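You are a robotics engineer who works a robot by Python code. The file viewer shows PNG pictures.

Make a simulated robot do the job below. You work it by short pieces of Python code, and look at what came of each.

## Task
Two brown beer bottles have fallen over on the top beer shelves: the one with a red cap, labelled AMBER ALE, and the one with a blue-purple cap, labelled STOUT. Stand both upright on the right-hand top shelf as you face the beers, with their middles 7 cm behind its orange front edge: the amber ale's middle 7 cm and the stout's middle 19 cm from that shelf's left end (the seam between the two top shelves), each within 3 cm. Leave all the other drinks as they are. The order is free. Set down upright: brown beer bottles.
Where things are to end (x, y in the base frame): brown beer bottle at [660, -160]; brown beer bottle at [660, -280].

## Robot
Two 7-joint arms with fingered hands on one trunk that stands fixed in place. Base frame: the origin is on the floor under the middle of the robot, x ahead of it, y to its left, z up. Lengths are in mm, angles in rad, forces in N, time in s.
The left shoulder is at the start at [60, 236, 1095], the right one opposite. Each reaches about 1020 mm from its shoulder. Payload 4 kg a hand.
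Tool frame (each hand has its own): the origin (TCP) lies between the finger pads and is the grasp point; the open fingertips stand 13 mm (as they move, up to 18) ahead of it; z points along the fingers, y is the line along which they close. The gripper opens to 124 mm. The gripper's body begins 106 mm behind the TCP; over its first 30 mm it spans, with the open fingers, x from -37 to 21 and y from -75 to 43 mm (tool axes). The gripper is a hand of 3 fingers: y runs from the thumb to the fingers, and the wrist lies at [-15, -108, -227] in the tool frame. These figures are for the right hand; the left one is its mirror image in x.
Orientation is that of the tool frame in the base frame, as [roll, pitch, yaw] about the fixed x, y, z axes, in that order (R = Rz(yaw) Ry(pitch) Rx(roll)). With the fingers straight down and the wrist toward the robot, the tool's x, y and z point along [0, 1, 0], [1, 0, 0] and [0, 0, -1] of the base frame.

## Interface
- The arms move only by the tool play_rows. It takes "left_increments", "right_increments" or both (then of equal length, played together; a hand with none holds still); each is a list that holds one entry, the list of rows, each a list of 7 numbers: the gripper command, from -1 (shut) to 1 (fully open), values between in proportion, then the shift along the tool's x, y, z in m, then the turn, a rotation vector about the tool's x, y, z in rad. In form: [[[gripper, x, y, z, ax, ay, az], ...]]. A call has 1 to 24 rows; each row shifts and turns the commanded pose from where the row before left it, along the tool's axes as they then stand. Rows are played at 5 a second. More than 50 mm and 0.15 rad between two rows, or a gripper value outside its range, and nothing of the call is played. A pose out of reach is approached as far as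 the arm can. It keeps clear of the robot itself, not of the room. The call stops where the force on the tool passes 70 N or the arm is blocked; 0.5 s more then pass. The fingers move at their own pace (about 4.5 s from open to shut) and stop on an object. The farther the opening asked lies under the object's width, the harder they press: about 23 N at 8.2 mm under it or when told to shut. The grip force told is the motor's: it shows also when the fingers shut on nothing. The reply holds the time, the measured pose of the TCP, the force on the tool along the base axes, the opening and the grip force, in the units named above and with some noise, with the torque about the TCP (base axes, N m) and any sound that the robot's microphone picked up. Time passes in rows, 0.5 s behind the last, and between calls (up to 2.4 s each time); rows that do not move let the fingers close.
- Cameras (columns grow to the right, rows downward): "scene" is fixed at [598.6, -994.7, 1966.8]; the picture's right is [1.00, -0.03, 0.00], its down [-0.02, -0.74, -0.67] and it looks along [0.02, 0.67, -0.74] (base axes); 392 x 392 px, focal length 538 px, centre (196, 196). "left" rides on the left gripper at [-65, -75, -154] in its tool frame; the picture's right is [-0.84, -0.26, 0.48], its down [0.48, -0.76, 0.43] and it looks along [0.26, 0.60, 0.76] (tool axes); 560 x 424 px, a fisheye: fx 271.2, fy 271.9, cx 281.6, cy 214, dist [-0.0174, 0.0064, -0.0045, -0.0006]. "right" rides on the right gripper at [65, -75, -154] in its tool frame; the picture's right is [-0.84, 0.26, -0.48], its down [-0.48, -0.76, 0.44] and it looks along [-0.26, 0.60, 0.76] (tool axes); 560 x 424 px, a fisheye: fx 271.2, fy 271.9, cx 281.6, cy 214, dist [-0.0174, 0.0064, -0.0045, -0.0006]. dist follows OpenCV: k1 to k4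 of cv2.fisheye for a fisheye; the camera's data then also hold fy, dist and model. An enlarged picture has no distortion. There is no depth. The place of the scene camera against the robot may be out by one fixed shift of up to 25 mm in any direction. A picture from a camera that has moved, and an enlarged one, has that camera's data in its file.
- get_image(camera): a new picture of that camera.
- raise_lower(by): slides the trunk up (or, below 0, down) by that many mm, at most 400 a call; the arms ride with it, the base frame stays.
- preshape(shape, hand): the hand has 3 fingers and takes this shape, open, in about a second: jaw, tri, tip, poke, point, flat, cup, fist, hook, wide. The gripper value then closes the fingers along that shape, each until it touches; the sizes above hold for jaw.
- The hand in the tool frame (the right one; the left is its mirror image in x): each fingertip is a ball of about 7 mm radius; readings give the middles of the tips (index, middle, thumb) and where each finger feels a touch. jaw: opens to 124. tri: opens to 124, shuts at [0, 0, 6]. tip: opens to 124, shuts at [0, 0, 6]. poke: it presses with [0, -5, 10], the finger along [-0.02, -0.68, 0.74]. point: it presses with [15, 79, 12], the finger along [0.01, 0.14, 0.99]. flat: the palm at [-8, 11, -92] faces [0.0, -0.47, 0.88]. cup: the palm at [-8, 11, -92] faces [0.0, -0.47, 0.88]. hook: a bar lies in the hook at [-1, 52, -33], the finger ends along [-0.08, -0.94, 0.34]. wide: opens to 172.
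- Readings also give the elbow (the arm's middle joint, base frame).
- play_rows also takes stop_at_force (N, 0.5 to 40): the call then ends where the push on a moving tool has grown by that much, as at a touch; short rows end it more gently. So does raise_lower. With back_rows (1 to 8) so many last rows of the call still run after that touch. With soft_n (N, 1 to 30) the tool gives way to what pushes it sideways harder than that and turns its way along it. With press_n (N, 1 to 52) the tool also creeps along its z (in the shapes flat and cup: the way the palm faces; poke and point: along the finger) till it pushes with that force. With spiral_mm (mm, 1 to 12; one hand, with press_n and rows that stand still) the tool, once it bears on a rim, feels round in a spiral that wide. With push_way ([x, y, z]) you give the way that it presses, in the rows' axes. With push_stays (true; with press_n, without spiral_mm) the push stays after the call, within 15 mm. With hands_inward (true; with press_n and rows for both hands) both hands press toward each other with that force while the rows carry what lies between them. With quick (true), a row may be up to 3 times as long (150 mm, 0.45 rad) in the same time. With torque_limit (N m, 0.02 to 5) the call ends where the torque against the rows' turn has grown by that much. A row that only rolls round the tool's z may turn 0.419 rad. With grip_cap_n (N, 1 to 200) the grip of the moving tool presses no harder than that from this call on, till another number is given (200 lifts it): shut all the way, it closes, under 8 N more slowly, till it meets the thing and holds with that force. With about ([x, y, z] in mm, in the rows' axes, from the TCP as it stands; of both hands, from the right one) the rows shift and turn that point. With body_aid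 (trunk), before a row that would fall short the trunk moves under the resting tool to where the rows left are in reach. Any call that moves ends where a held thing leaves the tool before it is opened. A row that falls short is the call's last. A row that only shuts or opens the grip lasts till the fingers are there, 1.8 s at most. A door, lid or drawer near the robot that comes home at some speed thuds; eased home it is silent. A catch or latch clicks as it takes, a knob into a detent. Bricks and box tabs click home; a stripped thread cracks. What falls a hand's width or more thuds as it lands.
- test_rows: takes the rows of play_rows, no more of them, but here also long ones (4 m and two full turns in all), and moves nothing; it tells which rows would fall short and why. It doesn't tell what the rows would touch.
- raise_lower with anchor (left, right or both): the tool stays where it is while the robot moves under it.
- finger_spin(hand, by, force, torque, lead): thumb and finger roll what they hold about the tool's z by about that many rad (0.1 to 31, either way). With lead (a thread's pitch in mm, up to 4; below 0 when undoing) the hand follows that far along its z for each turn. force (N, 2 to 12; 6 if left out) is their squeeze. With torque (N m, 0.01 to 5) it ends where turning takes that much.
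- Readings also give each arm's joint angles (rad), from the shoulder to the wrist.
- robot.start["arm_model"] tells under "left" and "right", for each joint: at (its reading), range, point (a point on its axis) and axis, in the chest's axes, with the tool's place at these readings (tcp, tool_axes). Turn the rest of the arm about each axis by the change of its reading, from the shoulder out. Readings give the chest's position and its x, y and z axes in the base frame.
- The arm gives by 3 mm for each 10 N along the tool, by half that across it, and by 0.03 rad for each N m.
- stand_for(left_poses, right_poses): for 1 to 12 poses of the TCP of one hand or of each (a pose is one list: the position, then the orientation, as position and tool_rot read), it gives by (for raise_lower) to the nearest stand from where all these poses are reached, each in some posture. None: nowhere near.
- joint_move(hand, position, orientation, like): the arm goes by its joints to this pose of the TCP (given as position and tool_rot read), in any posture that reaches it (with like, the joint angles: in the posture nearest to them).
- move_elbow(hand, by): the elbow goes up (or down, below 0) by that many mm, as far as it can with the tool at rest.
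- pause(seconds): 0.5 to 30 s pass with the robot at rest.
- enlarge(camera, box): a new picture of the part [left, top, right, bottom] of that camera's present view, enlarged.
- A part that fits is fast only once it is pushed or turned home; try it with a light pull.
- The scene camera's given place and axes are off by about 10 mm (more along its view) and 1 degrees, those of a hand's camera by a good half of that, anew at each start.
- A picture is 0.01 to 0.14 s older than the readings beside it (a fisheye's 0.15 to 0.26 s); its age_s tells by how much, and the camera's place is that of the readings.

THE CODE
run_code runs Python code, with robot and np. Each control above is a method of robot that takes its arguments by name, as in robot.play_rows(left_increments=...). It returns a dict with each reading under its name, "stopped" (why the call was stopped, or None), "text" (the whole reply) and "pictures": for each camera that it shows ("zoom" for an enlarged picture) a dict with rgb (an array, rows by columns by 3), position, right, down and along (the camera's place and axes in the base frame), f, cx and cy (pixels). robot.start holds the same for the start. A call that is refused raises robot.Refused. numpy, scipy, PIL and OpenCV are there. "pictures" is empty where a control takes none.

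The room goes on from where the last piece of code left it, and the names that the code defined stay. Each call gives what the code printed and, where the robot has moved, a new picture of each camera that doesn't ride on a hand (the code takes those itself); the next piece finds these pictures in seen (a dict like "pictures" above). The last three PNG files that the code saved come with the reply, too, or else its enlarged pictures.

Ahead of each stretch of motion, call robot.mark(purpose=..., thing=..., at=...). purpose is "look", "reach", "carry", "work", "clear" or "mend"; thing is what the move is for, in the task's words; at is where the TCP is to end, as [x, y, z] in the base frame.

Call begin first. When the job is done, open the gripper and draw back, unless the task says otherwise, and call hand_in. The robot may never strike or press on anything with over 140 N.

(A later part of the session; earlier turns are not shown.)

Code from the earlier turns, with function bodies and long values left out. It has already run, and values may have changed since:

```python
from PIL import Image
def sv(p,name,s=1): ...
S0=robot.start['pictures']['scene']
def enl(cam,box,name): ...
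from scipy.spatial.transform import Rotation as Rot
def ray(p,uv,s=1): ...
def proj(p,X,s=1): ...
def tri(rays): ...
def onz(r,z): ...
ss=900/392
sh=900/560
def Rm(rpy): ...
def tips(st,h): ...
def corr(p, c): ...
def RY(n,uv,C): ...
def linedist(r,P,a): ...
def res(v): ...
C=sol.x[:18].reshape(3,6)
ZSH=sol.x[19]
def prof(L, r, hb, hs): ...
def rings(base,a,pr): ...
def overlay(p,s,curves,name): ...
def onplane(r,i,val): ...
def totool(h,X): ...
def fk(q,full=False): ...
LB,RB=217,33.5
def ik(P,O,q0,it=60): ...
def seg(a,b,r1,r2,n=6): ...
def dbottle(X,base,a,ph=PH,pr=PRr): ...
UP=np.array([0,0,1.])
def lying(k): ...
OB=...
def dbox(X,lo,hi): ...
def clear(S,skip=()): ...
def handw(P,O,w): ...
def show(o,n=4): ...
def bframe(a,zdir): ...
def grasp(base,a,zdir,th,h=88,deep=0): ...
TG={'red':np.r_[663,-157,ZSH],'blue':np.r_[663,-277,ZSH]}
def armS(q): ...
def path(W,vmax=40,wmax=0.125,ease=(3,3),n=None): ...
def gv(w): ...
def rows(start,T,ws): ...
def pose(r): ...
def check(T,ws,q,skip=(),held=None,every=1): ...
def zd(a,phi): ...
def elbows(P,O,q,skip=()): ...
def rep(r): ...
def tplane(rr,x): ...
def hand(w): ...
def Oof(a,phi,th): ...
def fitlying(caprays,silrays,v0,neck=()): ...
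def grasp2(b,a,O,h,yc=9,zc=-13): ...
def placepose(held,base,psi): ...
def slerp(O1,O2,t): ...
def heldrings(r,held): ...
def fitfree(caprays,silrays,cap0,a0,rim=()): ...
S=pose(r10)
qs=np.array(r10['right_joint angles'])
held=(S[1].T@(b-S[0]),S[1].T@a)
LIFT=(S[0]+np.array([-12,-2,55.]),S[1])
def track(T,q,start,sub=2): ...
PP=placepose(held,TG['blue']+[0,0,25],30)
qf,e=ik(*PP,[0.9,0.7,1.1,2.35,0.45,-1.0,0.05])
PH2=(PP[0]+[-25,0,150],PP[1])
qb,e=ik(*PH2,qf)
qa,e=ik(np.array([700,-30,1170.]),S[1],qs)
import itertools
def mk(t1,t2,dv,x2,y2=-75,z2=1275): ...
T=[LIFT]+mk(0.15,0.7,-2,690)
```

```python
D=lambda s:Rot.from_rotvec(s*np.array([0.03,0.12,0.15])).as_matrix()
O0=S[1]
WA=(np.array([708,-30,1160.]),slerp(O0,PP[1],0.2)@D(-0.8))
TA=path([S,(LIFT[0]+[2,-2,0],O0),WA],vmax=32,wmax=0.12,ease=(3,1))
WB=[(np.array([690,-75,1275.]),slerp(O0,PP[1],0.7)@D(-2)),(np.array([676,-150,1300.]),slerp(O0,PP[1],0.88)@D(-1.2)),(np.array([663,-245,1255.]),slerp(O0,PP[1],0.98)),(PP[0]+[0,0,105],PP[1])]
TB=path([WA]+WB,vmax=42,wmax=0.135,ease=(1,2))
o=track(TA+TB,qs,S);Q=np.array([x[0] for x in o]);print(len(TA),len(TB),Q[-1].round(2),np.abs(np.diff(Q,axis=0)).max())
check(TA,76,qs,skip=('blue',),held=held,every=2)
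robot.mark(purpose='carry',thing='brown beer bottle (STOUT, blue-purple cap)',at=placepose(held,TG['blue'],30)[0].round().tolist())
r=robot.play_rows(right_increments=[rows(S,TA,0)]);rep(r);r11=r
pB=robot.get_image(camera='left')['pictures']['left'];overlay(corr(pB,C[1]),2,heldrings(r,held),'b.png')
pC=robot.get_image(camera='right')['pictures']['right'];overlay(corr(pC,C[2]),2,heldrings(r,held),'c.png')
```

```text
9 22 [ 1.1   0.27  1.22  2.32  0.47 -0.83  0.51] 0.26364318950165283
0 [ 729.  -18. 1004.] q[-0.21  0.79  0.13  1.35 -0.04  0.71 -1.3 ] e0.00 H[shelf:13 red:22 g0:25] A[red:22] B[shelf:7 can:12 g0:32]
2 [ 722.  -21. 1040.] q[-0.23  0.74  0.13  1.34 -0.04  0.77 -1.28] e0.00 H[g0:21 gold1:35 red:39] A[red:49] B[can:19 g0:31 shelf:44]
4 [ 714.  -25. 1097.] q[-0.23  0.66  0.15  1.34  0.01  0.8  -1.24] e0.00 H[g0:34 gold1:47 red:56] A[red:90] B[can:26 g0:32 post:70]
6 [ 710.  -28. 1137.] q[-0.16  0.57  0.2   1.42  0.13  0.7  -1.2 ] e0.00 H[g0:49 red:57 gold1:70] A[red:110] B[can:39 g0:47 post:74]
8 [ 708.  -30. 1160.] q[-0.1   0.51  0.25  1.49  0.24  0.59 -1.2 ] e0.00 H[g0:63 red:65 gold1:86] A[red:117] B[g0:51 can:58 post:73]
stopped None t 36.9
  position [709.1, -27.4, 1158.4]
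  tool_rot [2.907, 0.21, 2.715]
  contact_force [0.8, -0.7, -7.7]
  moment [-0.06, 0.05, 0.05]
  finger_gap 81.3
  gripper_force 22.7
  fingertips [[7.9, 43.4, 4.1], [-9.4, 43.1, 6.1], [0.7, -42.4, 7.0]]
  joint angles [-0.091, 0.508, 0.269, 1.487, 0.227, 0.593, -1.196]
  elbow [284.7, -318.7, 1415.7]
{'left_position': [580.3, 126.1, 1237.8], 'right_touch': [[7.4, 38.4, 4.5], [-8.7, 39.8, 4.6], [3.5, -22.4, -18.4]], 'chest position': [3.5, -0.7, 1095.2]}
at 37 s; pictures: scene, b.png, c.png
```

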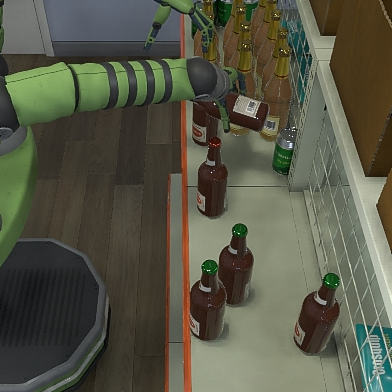

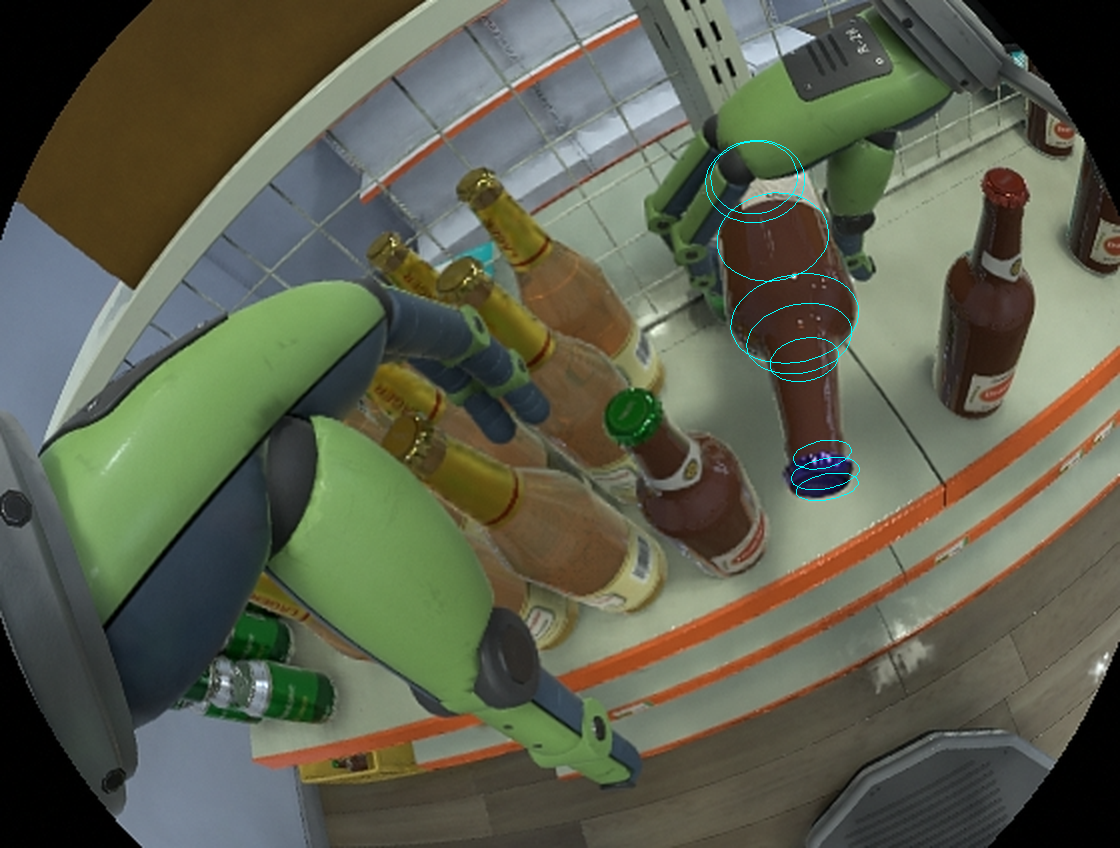

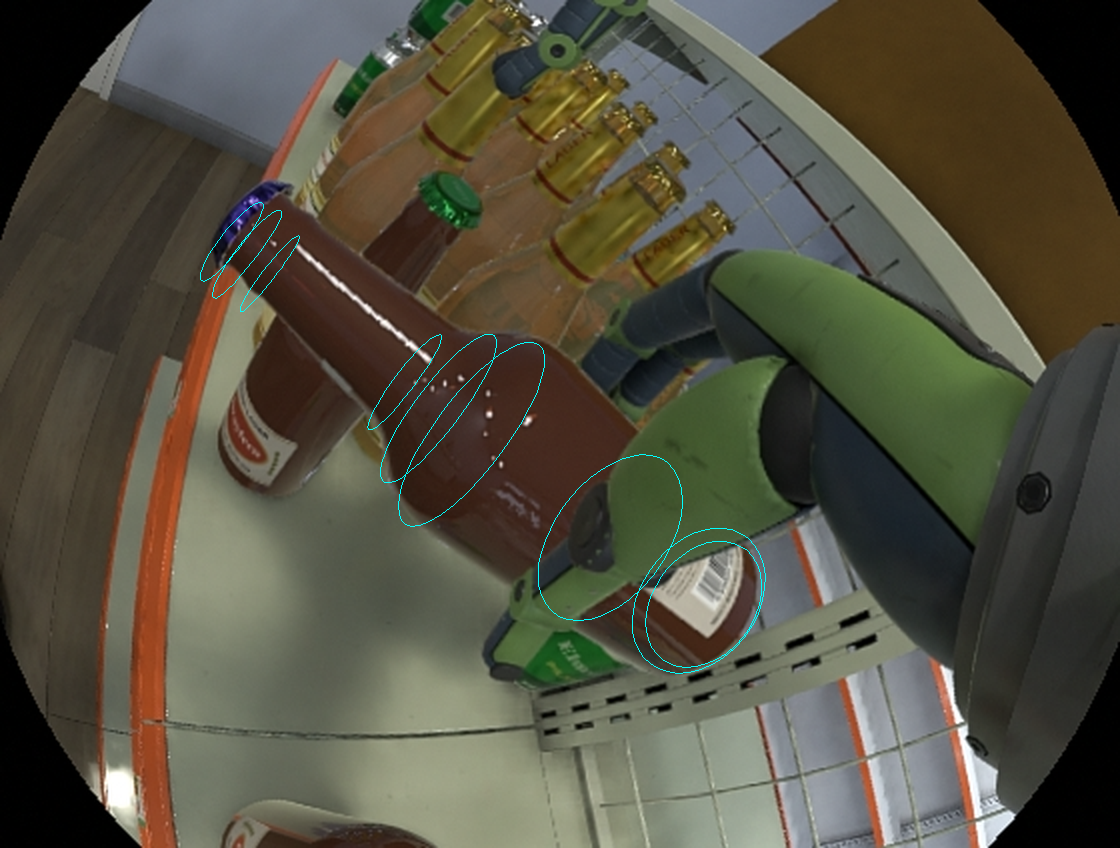

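```python
TB=path([WA]+WB,vmax=42,wmax=0.125,ease=(1,2),n=24)
check(TB,76,r11['right_joint angles'],skip=('blue',),held=held,every=2)
rw=rows(WA,TB,0);t=robot.test_rows(right_increments=[rw])['text'];assert t.startswith('every row'),t
r=robot.play_rows(right_increments=[rw]);rep(r);r12=r;print(TB[-1][0])
pA=robot.enlarge(camera='scene',box=[150,125,280,255])['pictures']['zoom'];overlay(corr(pA,C[0]),ss,heldrings(r,held),'a.png')
pB=robot.get_image(camera='left')['pictures']['left'];overlay(corr(pB,C[1]),2,heldrings(r,held),'b.png')
pC=robot.enlarge(camera='right',box=[100,80,400,380])['pictures']['zoom'];overlay(corr(pC,C[2]),sh,heldrings(r,held),'c.png')
```

```text
0 [ 707.  -30. 1167.] q[-0.08  0.49  0.28  1.52  0.26  0.54 -1.18] e0.00 H[g0:67 red:68 gold1:90] A[red:120] B[g0:49 can:65 post:73]
2 [ 705.  -33. 1194.] q[-0.02  0.41  0.33  1.64  0.39  0.34 -1.15] e0.00 H[red:71 g0:87 gold1:101] A[red:132] B[g0:46 left:68 post:70]
4 [ 702.  -39. 1218.] q[ 0.09  0.34  0.46  1.74  0.56  0.14 -1.16] e0.00 H[red:71 g0:109 left:118] A[red:145] B[left:54 g0:63 post:74]
6 [ 699.  -48. 1240.] q[ 0.35  0.33  0.77  1.84  0.69 -0.08 -1.16] e0.00 H[red:73 left:110 post:112] A[red:159] B[left:44 red:64 post:83]
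8 [ 695.  -60. 1258.] q[ 0.54  0.34  1.02  1.92  0.67 -0.3  -1.  ] e0.00 H[red:78 left:102 post:112] A[left:169] B[left:52 red:53 post:94]
10 [ 690.  -73. 1274.] q[ 0.63  0.32  1.13  1.98  0.68 -0.47 -0.81] e0.00 H[red:84 left:96 post:117] A[left:167] B[red:44 left:74 post:109]
12 [ 686.  -93. 1286.] q[ 0.69  0.29  1.19  2.02  0.74 -0.59 -0.63] e0.00 H[red:87 left:101 post:127] A[left:168] B[red:39 left:112 post:127]
14 [ 681. -122. 1297.] q[ 0.8   0.22  1.26  2.05  0.8  -0.63 -0.44] e0.00 H[red:88 left:122 post:139] A[left:181] B[red:36 post:146 left:158]
16 [ 675. -156. 1300.] q[ 0.94  0.15  1.33  2.09  0.83 -0.63 -0.19] e0.00 H[red:89 rail:155 left:156] A[left:201] B[red:34 g1:160 post:160]
18 [ 668. -198. 1288.] q[ 1.2   0.03  1.43  2.15  0.71 -0.55  0.21] e0.00 H[red:82 g1:143 rail:166] A[red:227] B[red:35 g1:124 rail:172]
20 [ 663. -245. 1256.] q[ 1.29 -0.    1.39  2.22  0.52 -0.56  0.61] e0.00 H[red:68 g1:80 g2:137] A[red:228] B[red:58 g1:87 g2:163]
22 [ 663. -261. 1193.] q[ 1.21  0.32  1.37  2.3   0.53 -0.83  0.41] e0.00 H[g1:37 red:44 g2:102] A[red:213] B[red:56 g1:59 g2:133]
23 [ 663. -262. 1180.] q[ 1.18  0.36  1.34  2.32  0.5  -0.87  0.4 ] e0.00 H[g1:36 red:45 g2:101] A[red:211] B[red:54 g1:55 shelf:130]
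stopped None t 42.3
  position [666.0, -260.8, 1178.8]
  tool_rot [3.14, -1.308, 0.531]
  contact_force [1.5, 0.3, -7.8]
  moment [0.11, -0.01, 0.0]
  finger_gap 72.5
  gripper_force 23.2
  fingertips [[7.2, 42.6, 6.0], [-9.8, 43.9, 5.5], [-1.0, -44.5, 6.0]]
  joint angles [1.18, 0.375, 1.351, 2.314, 0.501, -0.88, 0.386]
  elbow [154.3, -482.9, 1395.6]
{'left_position': [580.8, 126.4, 1238.0], 'right_touch': [[7.1, 39.0, 5.2], [-9.7, 40.0, 4.9], [1.5, -20.4, -20.3]], 'chest position': [1.1, -1.1, 1093.6]}
[ 663.358 -262.044 1180.333]
at 42 s; pictures: scene, a.png, b.png, c.png
```

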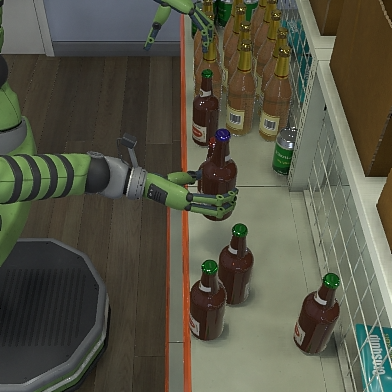

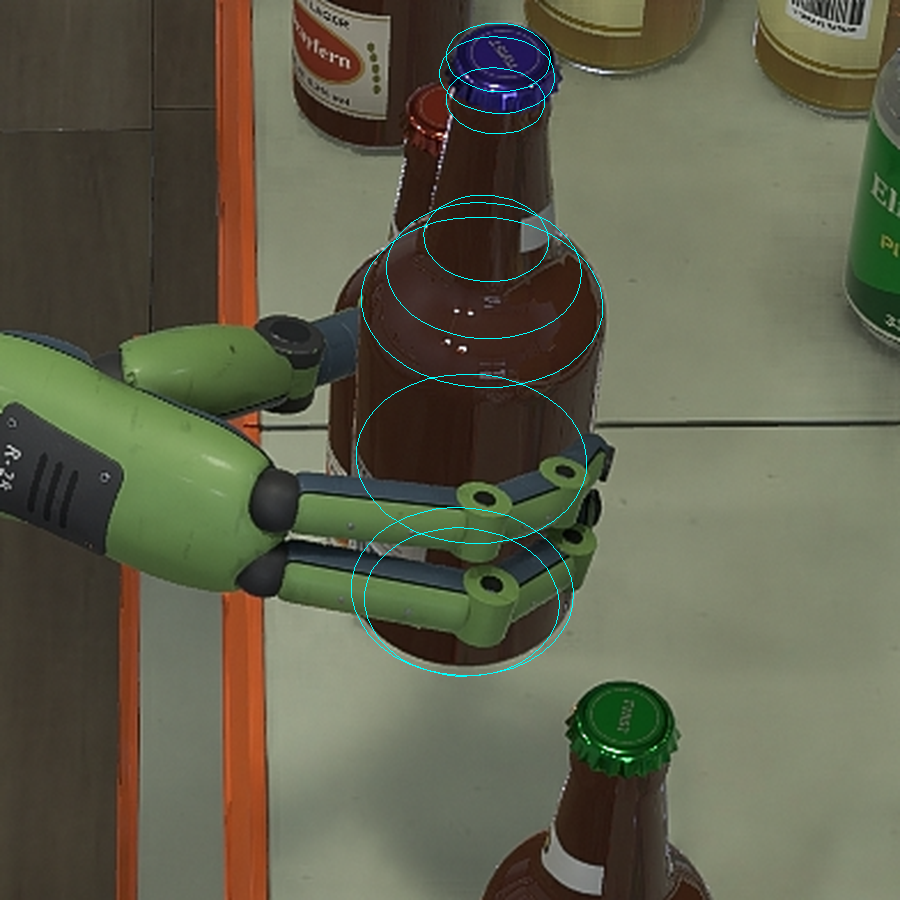

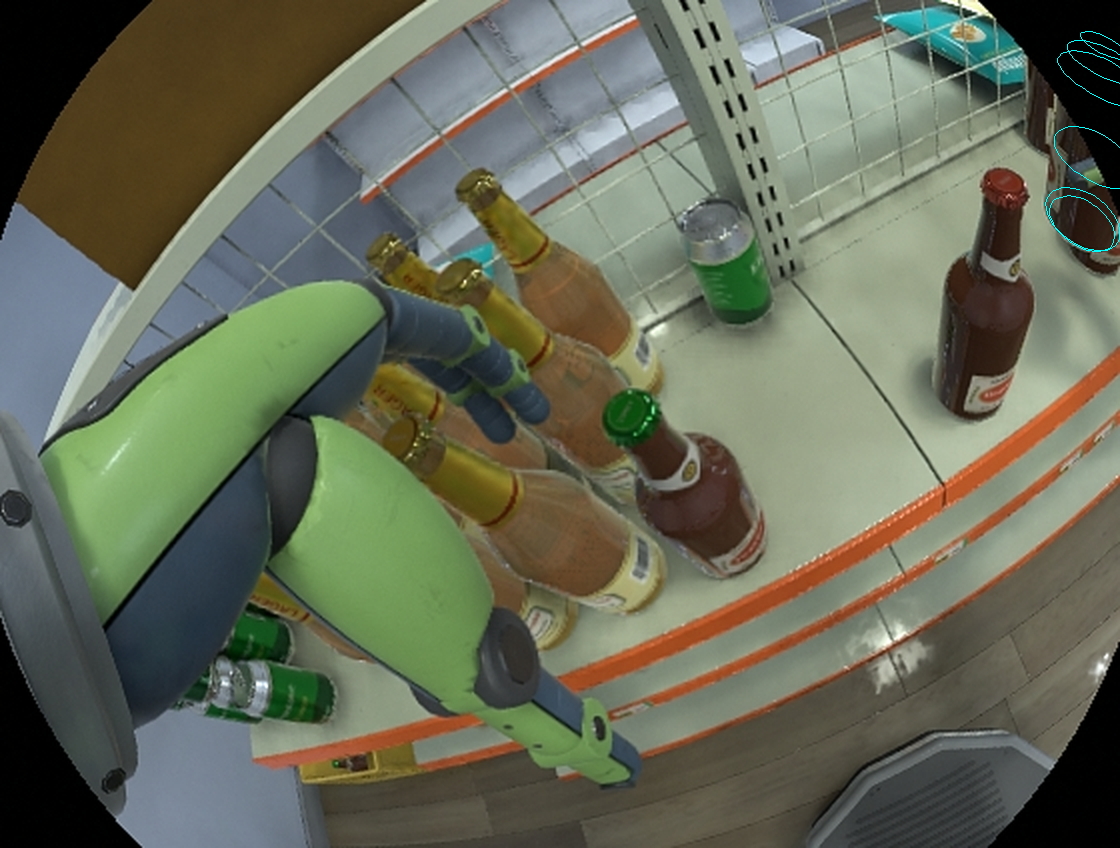

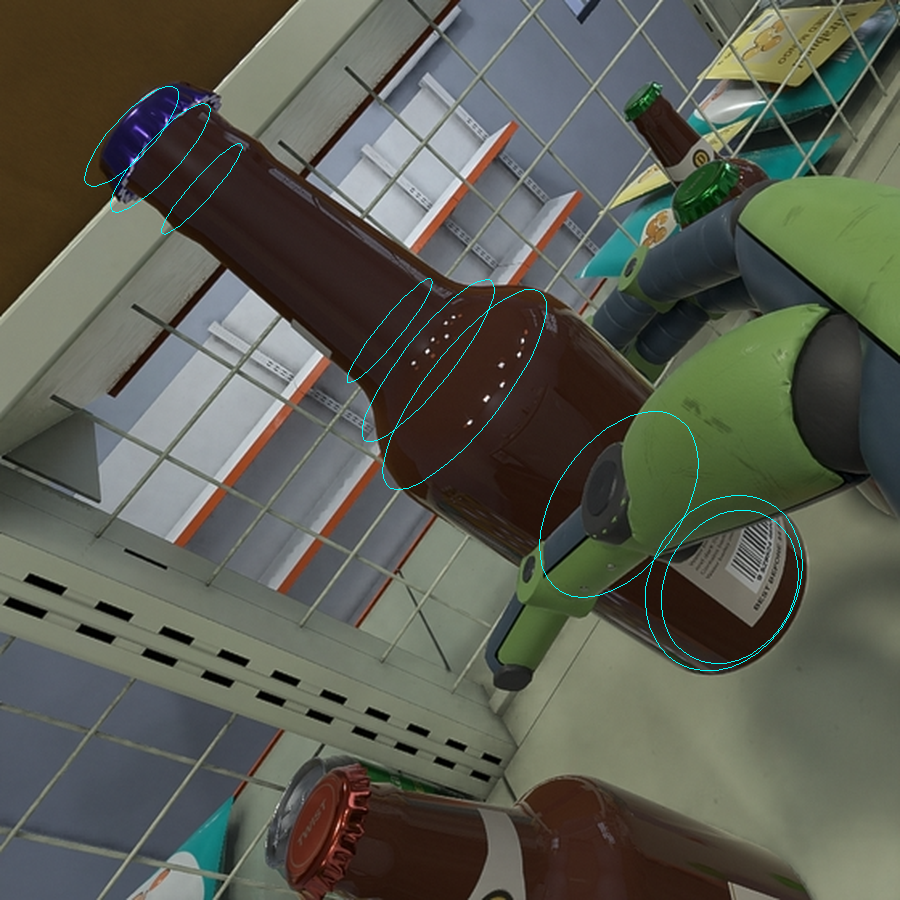

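```python
a_,c_=corr(pA,C[0]),corr(pC,C[2])
S=pose(r12)
bb,aa=fitfree([ray(a_,(503,55),ss),ray(c_,(143,126),sh)],
 [ray(a_,u,ss) for u in((358,330),(352,460),(606,330),(597,420),(574,600))]+[ray(c_,u,sh) for u in((440,517),(515,563),(670,663),(600,337),(650,385))],
 S[0]+S[1]@(held[0]+LB*held[1]),UP,rim=[ray(a_,(465,675),ss),ray(c_,(770,650),sh)])
print(bb,aa,np.degrees(np.arccos(aa[2])))
assert aa[2]>0.997
held=(S[1].T@(bb-S[0]),S[1].T@aa);print(held)
PF=placepose(held,TG['blue'],28)
CM=TB[-1]
T=path([CM,(PF[0]+[0,0,12],PF[1])],vmax=30,ease=(1,3))
check(T+[PF],76,r12['right_joint angles'],skip=('blue',),held=held)
r=robot.play_rows(right_increments=[rows(CM,T,0)]);rep(r)
assert r['stopped'] is None
T3=[(PF[0]+[0,0,z],PF[1]) for z in(7.5,4,1.5,0,-1.5,-3,-4.5,-6)]
r=robot.play_rows(right_increments=[rows(T[-1],T3,0)],stop_at_force=6);rep(r);r13=r;print(PF[0],Rot.from_matrix(PF[1]).as_euler('xyz'))
cu=rings(TG['blue'],UP,prof(LB,RB,128,152))
pA=robot.enlarge(camera='scene',box=[150,135,290,275])['pictures']['zoom'];overlay(corr(pA,C[0]),ss,cu,'a.png')
pC=robot.get_image(camera='right')['pictures']['right'];overlay(corr(pC,C[2]),2,cu,'c.png')
```

```text
[ 2.  -0.1  0.1  0.1 -0.  -0.3  0.7  0.6  1.2  1.7  1.4  0.7  0.3  0.6  1.   0.9  0.2  1.3]
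[ 662.587 -274.256 1099.826] [ 0.01  -0.013  1.   ] 0.9273362289149868
(array([-78.797,   9.857,  11.11 ]), array([ 0.966,  0.016, -0.258]))
0 [ 663. -262. 1166.] q[ 1.15  0.41  1.32  2.33  0.48 -0.92  0.39] e0.00 H[g1:36 red:45 g2:101] A[red:209] B[red:53 g1:55 shelf:115]
1 [ 664. -262. 1136.] q[ 1.1   0.5   1.25  2.35  0.41 -1.01  0.38] e0.00 H[g1:32 red:39 g2:90] A[red:202] B[red:53 g1:55 shelf:86]
2 [ 664. -262. 1106.] q[ 1.06  0.58  1.18  2.37  0.34 -1.09  0.38] e0.00 H[g1:19 red:26 g2:83] A[red:193] B[red:53 g1:54 shelf:56]
3 [ 664. -262. 1084.] q[ 1.03  0.64  1.13  2.38  0.29 -1.15  0.37] e0.00 H[g1:19 red:25 g2:83] A[shelf:183] B[shelf:34 red:53 g1:54]
4 [ 664. -262. 1069.] q[ 1.02  0.68  1.1   2.38  0.26 -1.18  0.37] e0.00 H[g1:19 red:25 shelf:82] A[shelf:173] B[shelf:19 red:53 g1:54]
5 [ 664. -262. 1062.] q[ 1.01  0.7   1.08  2.38  0.24 -1.2   0.37] e0.00 H[g1:19 red:25 shelf:74] A[shelf:168] B[shelf:12 red:54 g1:55]
6 [ 664. -262. 1050.] q[ 1.    0.73  1.06  2.38  0.21 -1.22  0.37] e0.00 H[g1:19 red:25 shelf:62] A[shelf:161] B[shelf:-0 red:54 g1:55]
stopped None t 44.6
  position [666.2, -259.3, 1061.6]
  tool_rot [3.067, -1.313, 0.569]
  contact_force [-0.5, -0.4, -7.1]
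  moment [0.07, 0.01, -0.02]
  finger_gap 72.5
  gripper_force 23.4
  fingertips [[7.2, 42.6, 6.0], [-9.8, 43.9, 5.5], [-2.2, -44.0, 6.0]]
  joint angles [1.005, 0.7, 1.08, 2.384, 0.232, -1.201, 0.37]
  elbow [234.4, -534.9, 1300.2]
{'left_position': [581.0, 126.2, 1238.0], 'right_touch': [[7.5, 39.8, 5.4], [-9.8, 39.9, 5.3], [1.2, -21.2, -19.8]], 'chest position': [1.5, -0.6, 1095.0]}
stopped stopped in row 7 (right hand): the force on the tool changed by as much as was asked; the commanded pose now lies on the row's line, as far along as the tool got t 46.6
  position [666.0, -261.1, 1049.0]
  tool_rot [3.04, -1.311, 0.596]
  contact_force [-0.6, 0.7, -2.7]
  moment [0.03, 0.0, -0.01]
  finger_gap 72.5
  gripper_force 23.3
  fingertips [[7.9, 43.5, 5.9], [-9.0, 43.9, 6.1], [0.0, -44.2, 6.3]]
  joint angles [0.997, 0.728, 1.051, 2.382, 0.199, -1.218, 0.372]
  elbow [240.1, -532.3, 1288.4]
{'left_position': [580.9, 126.4, 1237.8], 'right_touch': [[8.0, 39.7, 4.5], [-9.8, 40.3, 5.1], [3.1, -21.1, -20.2]], 'chest position': [1.2, -0.4, 1095.0]}
[ 664.165 -261.633 1049.687] [ 3.078 -1.309  0.555]
at 47 s; pictures: scene, a.png, c.png
```

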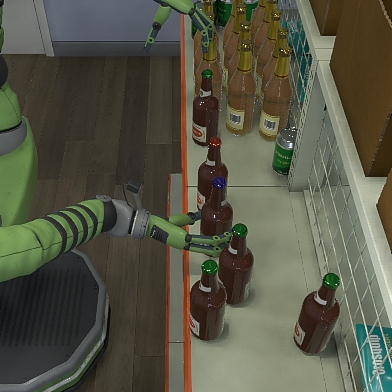

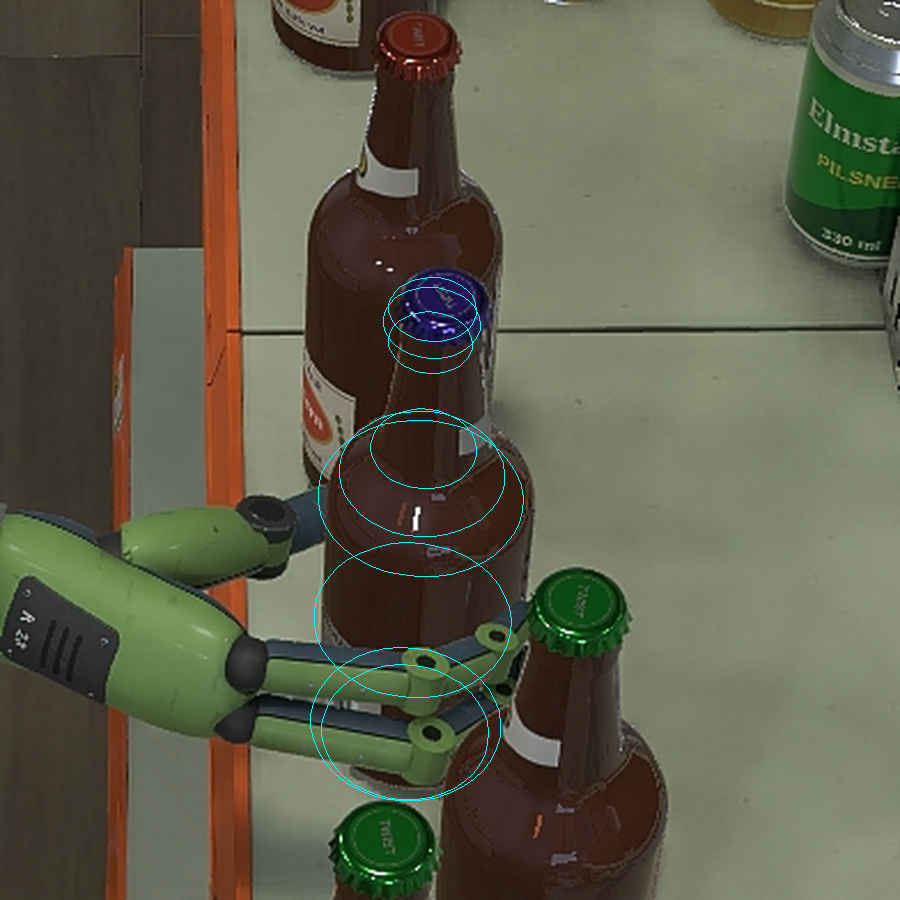

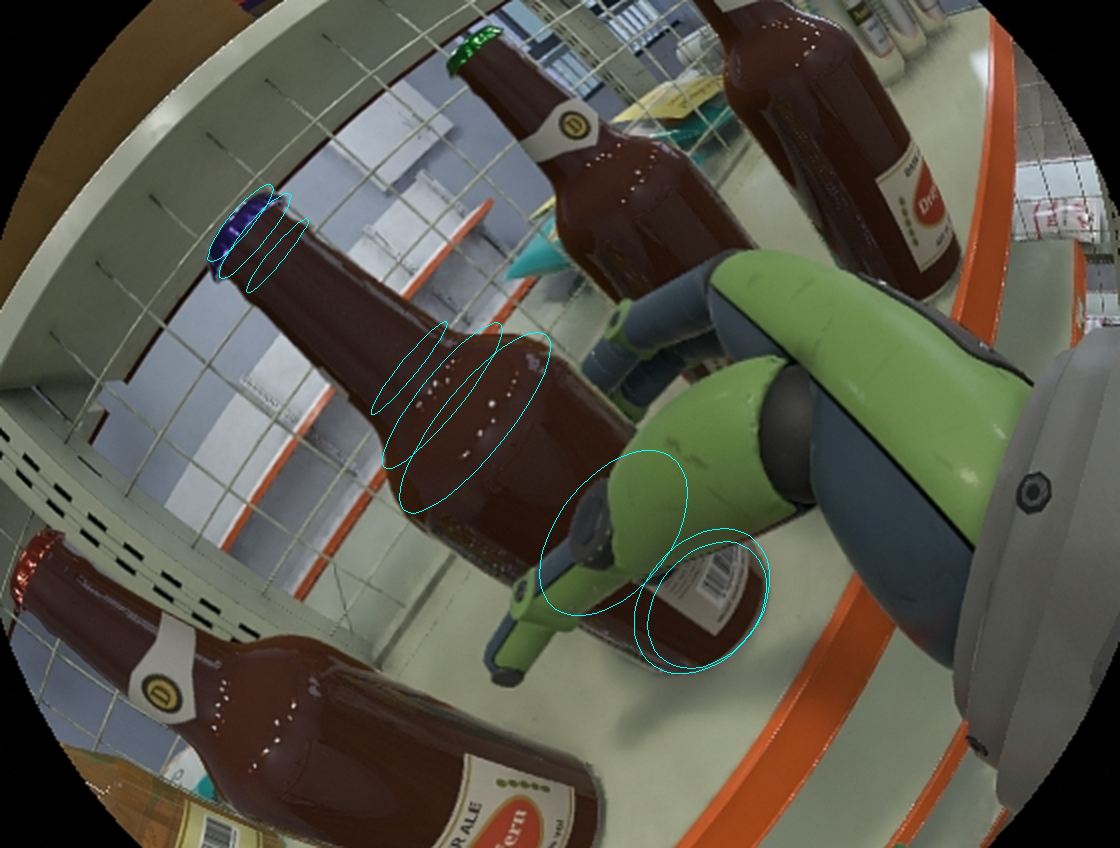

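```python
OB['blue']=(np.r_[664,-274.5,ZSH],UP)
S=pose(r13)
TE=path([S,(S[0]+[-4,-2,70],S[1]),(S[0]+[-55,-22,118],S[1]),(S[0]+[-140,-60,140],S[1])],vmax=35,ease=(2,2))
check([S]+TE,94,r13['right_joint angles'])
print(robot.test_rows(right_increments=[rows(S,TE,94)])['text'])
```

```text
0 [ 666. -261. 1049.] q[ 0.99  0.73  1.05  2.38  0.19 -1.22  0.37] e0.00 H[blue:4 g1:14 red:18] A[shelf:159]
1 [ 666. -261. 1061.] q[ 1.    0.7   1.07  2.38  0.22 -1.2   0.37] e0.00 H[blue:4 g1:14 red:18] A[blue:161]
2 [ 665. -262. 1084.] q[ 1.02  0.64  1.12  2.38  0.28 -1.16  0.37] e0.00 H[blue:4 g1:14 red:19] A[blue:163]
3 [ 662. -263. 1118.] q[ 1.06  0.54  1.19  2.37  0.36 -1.09  0.38] e0.00 H[blue:7 g1:20 red:26] A[blue:172]
4 [ 644. -270. 1146.] q[ 1.18  0.42  1.3   2.41  0.4  -1.    0.43] e0.00 H[blue:19 g1:38 red:52] A[blue:198]
5 [ 617. -281. 1164.] q[ 1.41  0.27  1.48  2.46  0.39 -0.91  0.55] e0.00 H[blue:31 g1:51 red:79] A[blue:229]
6 [ 588. -293. 1177.] q[ 1.88  0.24  1.9   2.52  0.37 -0.84  0.59] e0.00 H[blue:55 g1:72 g2:83] A[blue:260]
7 [ 557. -307. 1186.] q[ 2.05  0.39  2.1   2.54  0.45 -0.83  0.41] e0.08 H[blue:85 g2:91 g1:93] A[blue:286]
8 [ 536. -316. 1189.] q[ 2.15  0.48  2.2   2.54  0.49 -0.81  0.32] e0.17 H[g2:97 blue:107 g1:110] A[g2:297]
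9 [ 526. -321. 1189.] q[ 2.2   0.53  2.24  2.54  0.51 -0.8   0.29] e0.21 H[g2:101 blue:118 g1:119] A[g2:302]
right hand would fall short: row 8, 9 (row 8: joint 4 at its end (1 is at the shoulder); short by 25.0 mm and 0.0 rad; the last pose is in reach with the trunk moved by -50.0 mm; with body_aid the robot looks for a place from which the rows are in reach)
right fingertips at the last pose, as now bent (base frame): [[555.0, -355.0, 1196.0], [552.0, -358.0, 1180.0], [511.0, -280.0, 1186.0]]
at 47 s; pictures: scene
```

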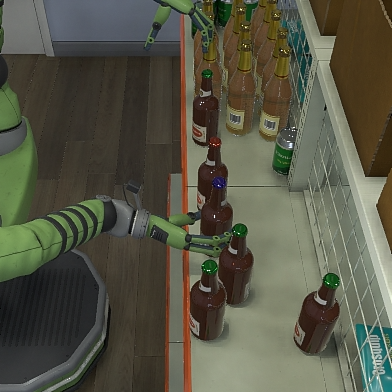

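```python
Rp=lambda t:Rot.from_rotvec(t*np.array([-0.15,0.45,0.1])).as_matrix()@S[1]
TE=path([S,(S[0]+[-3,-1,70],S[1]),(S[0]+[-45,-12,130],Rp(0.35)),(S[0]+[-120,-30,185],Rp(1))],vmax=35,ease=(2,2))
check(TE,94,r13['right_joint angles'])
rw=rows(S,TE,94);t=robot.test_rows(right_increments=[rw])['text'];assert t.startswith('every row'),t
assert min(min(clear(handw(p,o,94)).values()) for p,o in TE)>3
robot.mark(purpose='clear',thing='brown beer bottle (STOUT, blue-purple cap)',at=TE[-1][0].round().tolist())
r=robot.play_rows(right_increments=[[[gv(94),0,0,0,0,0,0]]]);rep(r)
assert r.get('right_touch') is None and r['right_finger_gap']>90
r=robot.play_rows(right_increments=[rw]);rep(r)
cu=[]
for k in('red','blue','g0','g1','g2','g3'):cu+=rings(*OB[k],[(2,RB),(LB,13.5)])
pA=robot.enlarge(camera='scene',box=[150,125,300,275])['pictures']['zoom'];overlay(corr(pA,C[0]),ss,cu,'a.png')
pC=robot.get_image(camera='right')['pictures']['right'];overlay(corr(pC,C[2]),2,[],'c.png')
pS=robot.get_image(camera='scene')['pictures']['scene']
Image.fromarray(np.hstack([S0['rgb'][:,160:],pS['rgb'][:,160:]]).astype(np.uint8)).resize((1160,980),Image.LANCZOS).save('cmp.png')
```

```text
0 [ 666. -261. 1060.] q[ 1.    0.71  1.07  2.38  0.22 -1.2   0.37] e0.00 H[blue:4 g1:14 red:18] A[blue:160]
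1 [ 665. -261. 1081.] q[ 1.02  0.65  1.11  2.38  0.27 -1.16  0.37] e0.00 H[blue:4 g1:14 red:19] A[blue:162]
2 [ 663. -262. 1114.] q[ 1.05  0.56  1.18  2.37  0.35 -1.1   0.38] e0.00 H[blue:5 g1:19 red:23] A[blue:170]
3 [ 653. -265. 1143.] q[ 1.13  0.42  1.27  2.37  0.46 -0.97  0.38] e0.00 H[blue:17 g1:37 red:44] A[blue:190]
4 [ 634. -270. 1166.] q[ 1.34  0.2   1.44  2.37  0.56 -0.75  0.42] e0.00 H[blue:18 g1:46 red:62] A[blue:209]
5 [ 613. -275. 1187.] q[ 1.81  0.23  1.95  2.35  0.83 -0.65  0.13] e0.00 H[blue:24 g1:56 red:80] A[blue:233]
6 [ 592. -280. 1205.] q[ 2.01  0.3   2.22  2.32  1.16 -0.63 -0.25] e0.00 H[blue:42 g1:72 g2:93] A[blue:259]
7 [ 569. -286. 1221.] q[ 2.09  0.37  2.37  2.28  1.47 -0.68 -0.6 ] e0.00 H[blue:64 g1:93 g2:104] A[blue:286]
8 [ 554. -289. 1230.] q[ 2.11  0.4   2.42  2.25  1.64 -0.75 -0.79] e0.00 H[blue:80 g1:108 g2:112] A[blue:303]
9 [ 546. -291. 1234.] q[ 2.1   0.42  2.44  2.23  1.7  -0.8  -0.86] e0.00 H[blue:87 g1:114 g2:116] A[blue:312]
stopped None t 48.2
  position [666.0, -260.8, 1049.2]
  tool_rot [3.04, -1.311, 0.596]
  contact_force [0.6, 0.6, -0.1]
  moment [0.0, 0.03, 0.0]
  finger_gap 93.9
  gripper_force 0.0
  fingertips [[7.9, 54.4, 4.9], [-8.8, 54.3, 4.4], [0.6, -54.7, 6.7]]
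  joint angles [0.995, 0.728, 1.051, 2.382, 0.199, -1.22, 0.372]
  elbow [243.1, -537.5, 1286.9]
{'left_position': [580.8, 126.3, 1237.9], 'left_mean force': [-0.03, 0.05, 0.09], 'right_mean force': [-0.01, 0.45, -1.03], 'chest position': [1.1, -0.5, 1095.0]}
stopped None t 51.4
  position [548.1, -291.9, 1234.6]
  tool_rot [-3.009, -0.848, 0.484]
  contact_force [0.5, -0.6, 0.0]
  moment [-0.03, -0.01, -0.02]
  finger_gap 94.1
  gripper_force 0.1
  fingertips [[7.9, 54.4, 4.9], [-8.9, 55.7, 5.2], [0.6, -54.7, 6.7]]
  joint angles [1.883, 0.515, 2.321, 2.231, 1.637, -0.941, -0.845]
  elbow [32.3, -521.2, 1375.1]
{'left_position': [581.0, 126.3, 1237.9], 'chest position': [1.2, -0.9, 1096.4]}
at 51 s; pictures: scene, a.png, c.png, cmp.png
```

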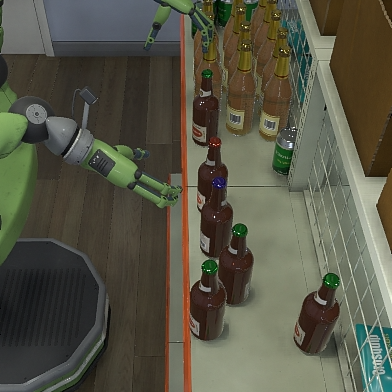

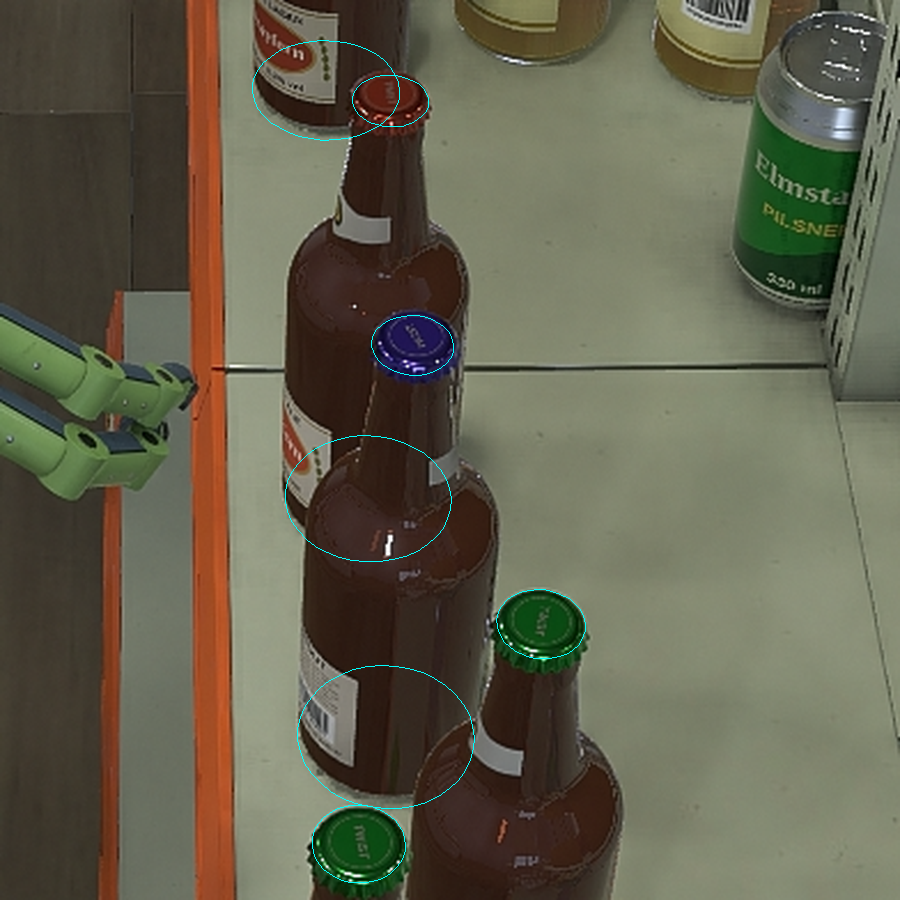

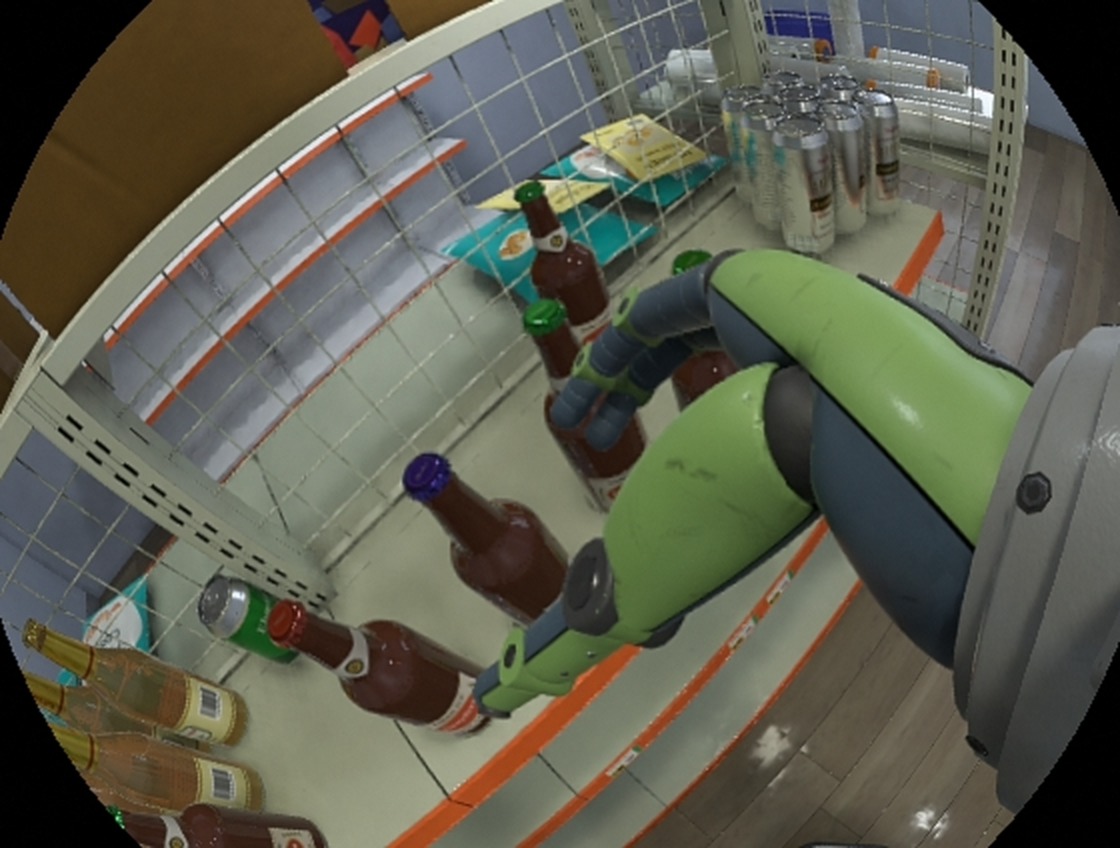

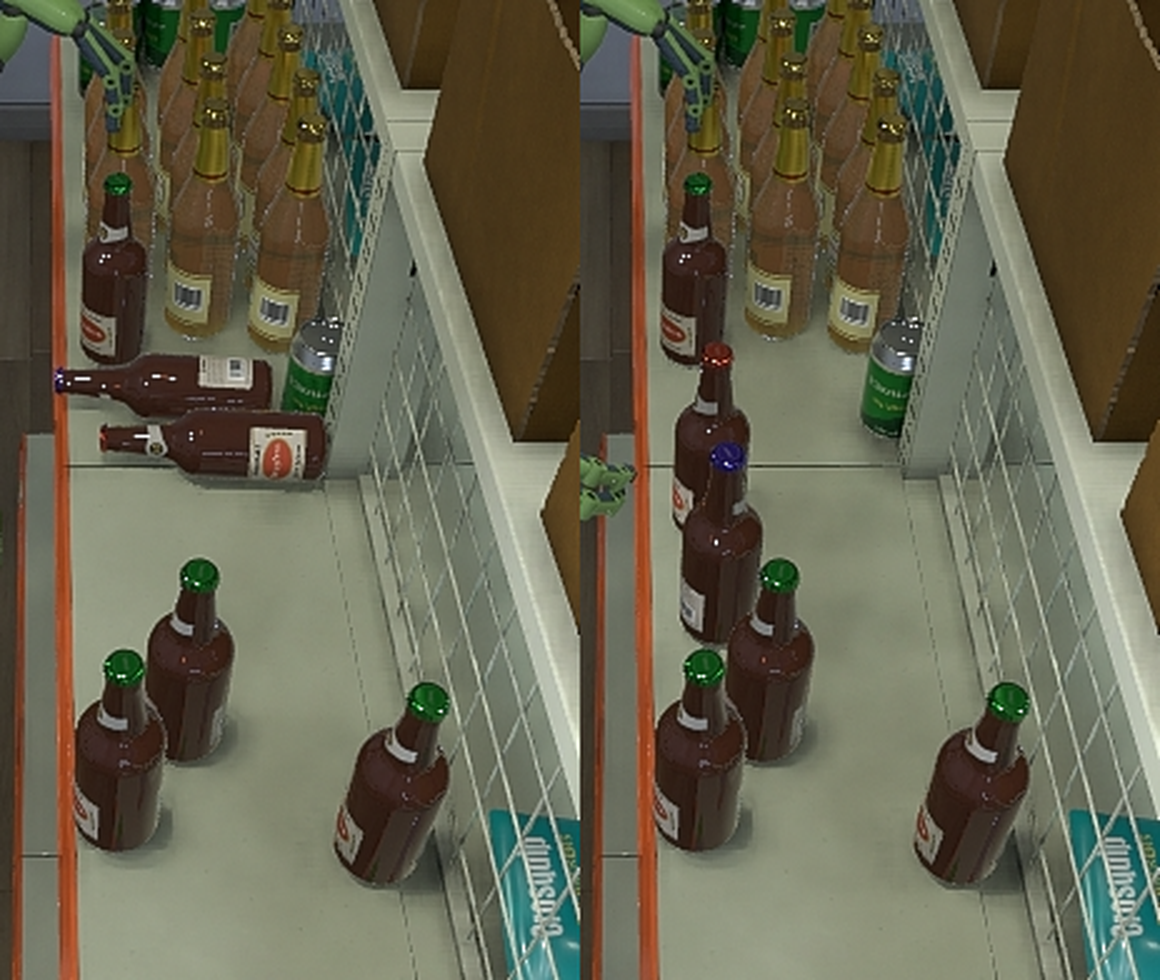

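Request:
hand_in()

```text
Handed in.
```

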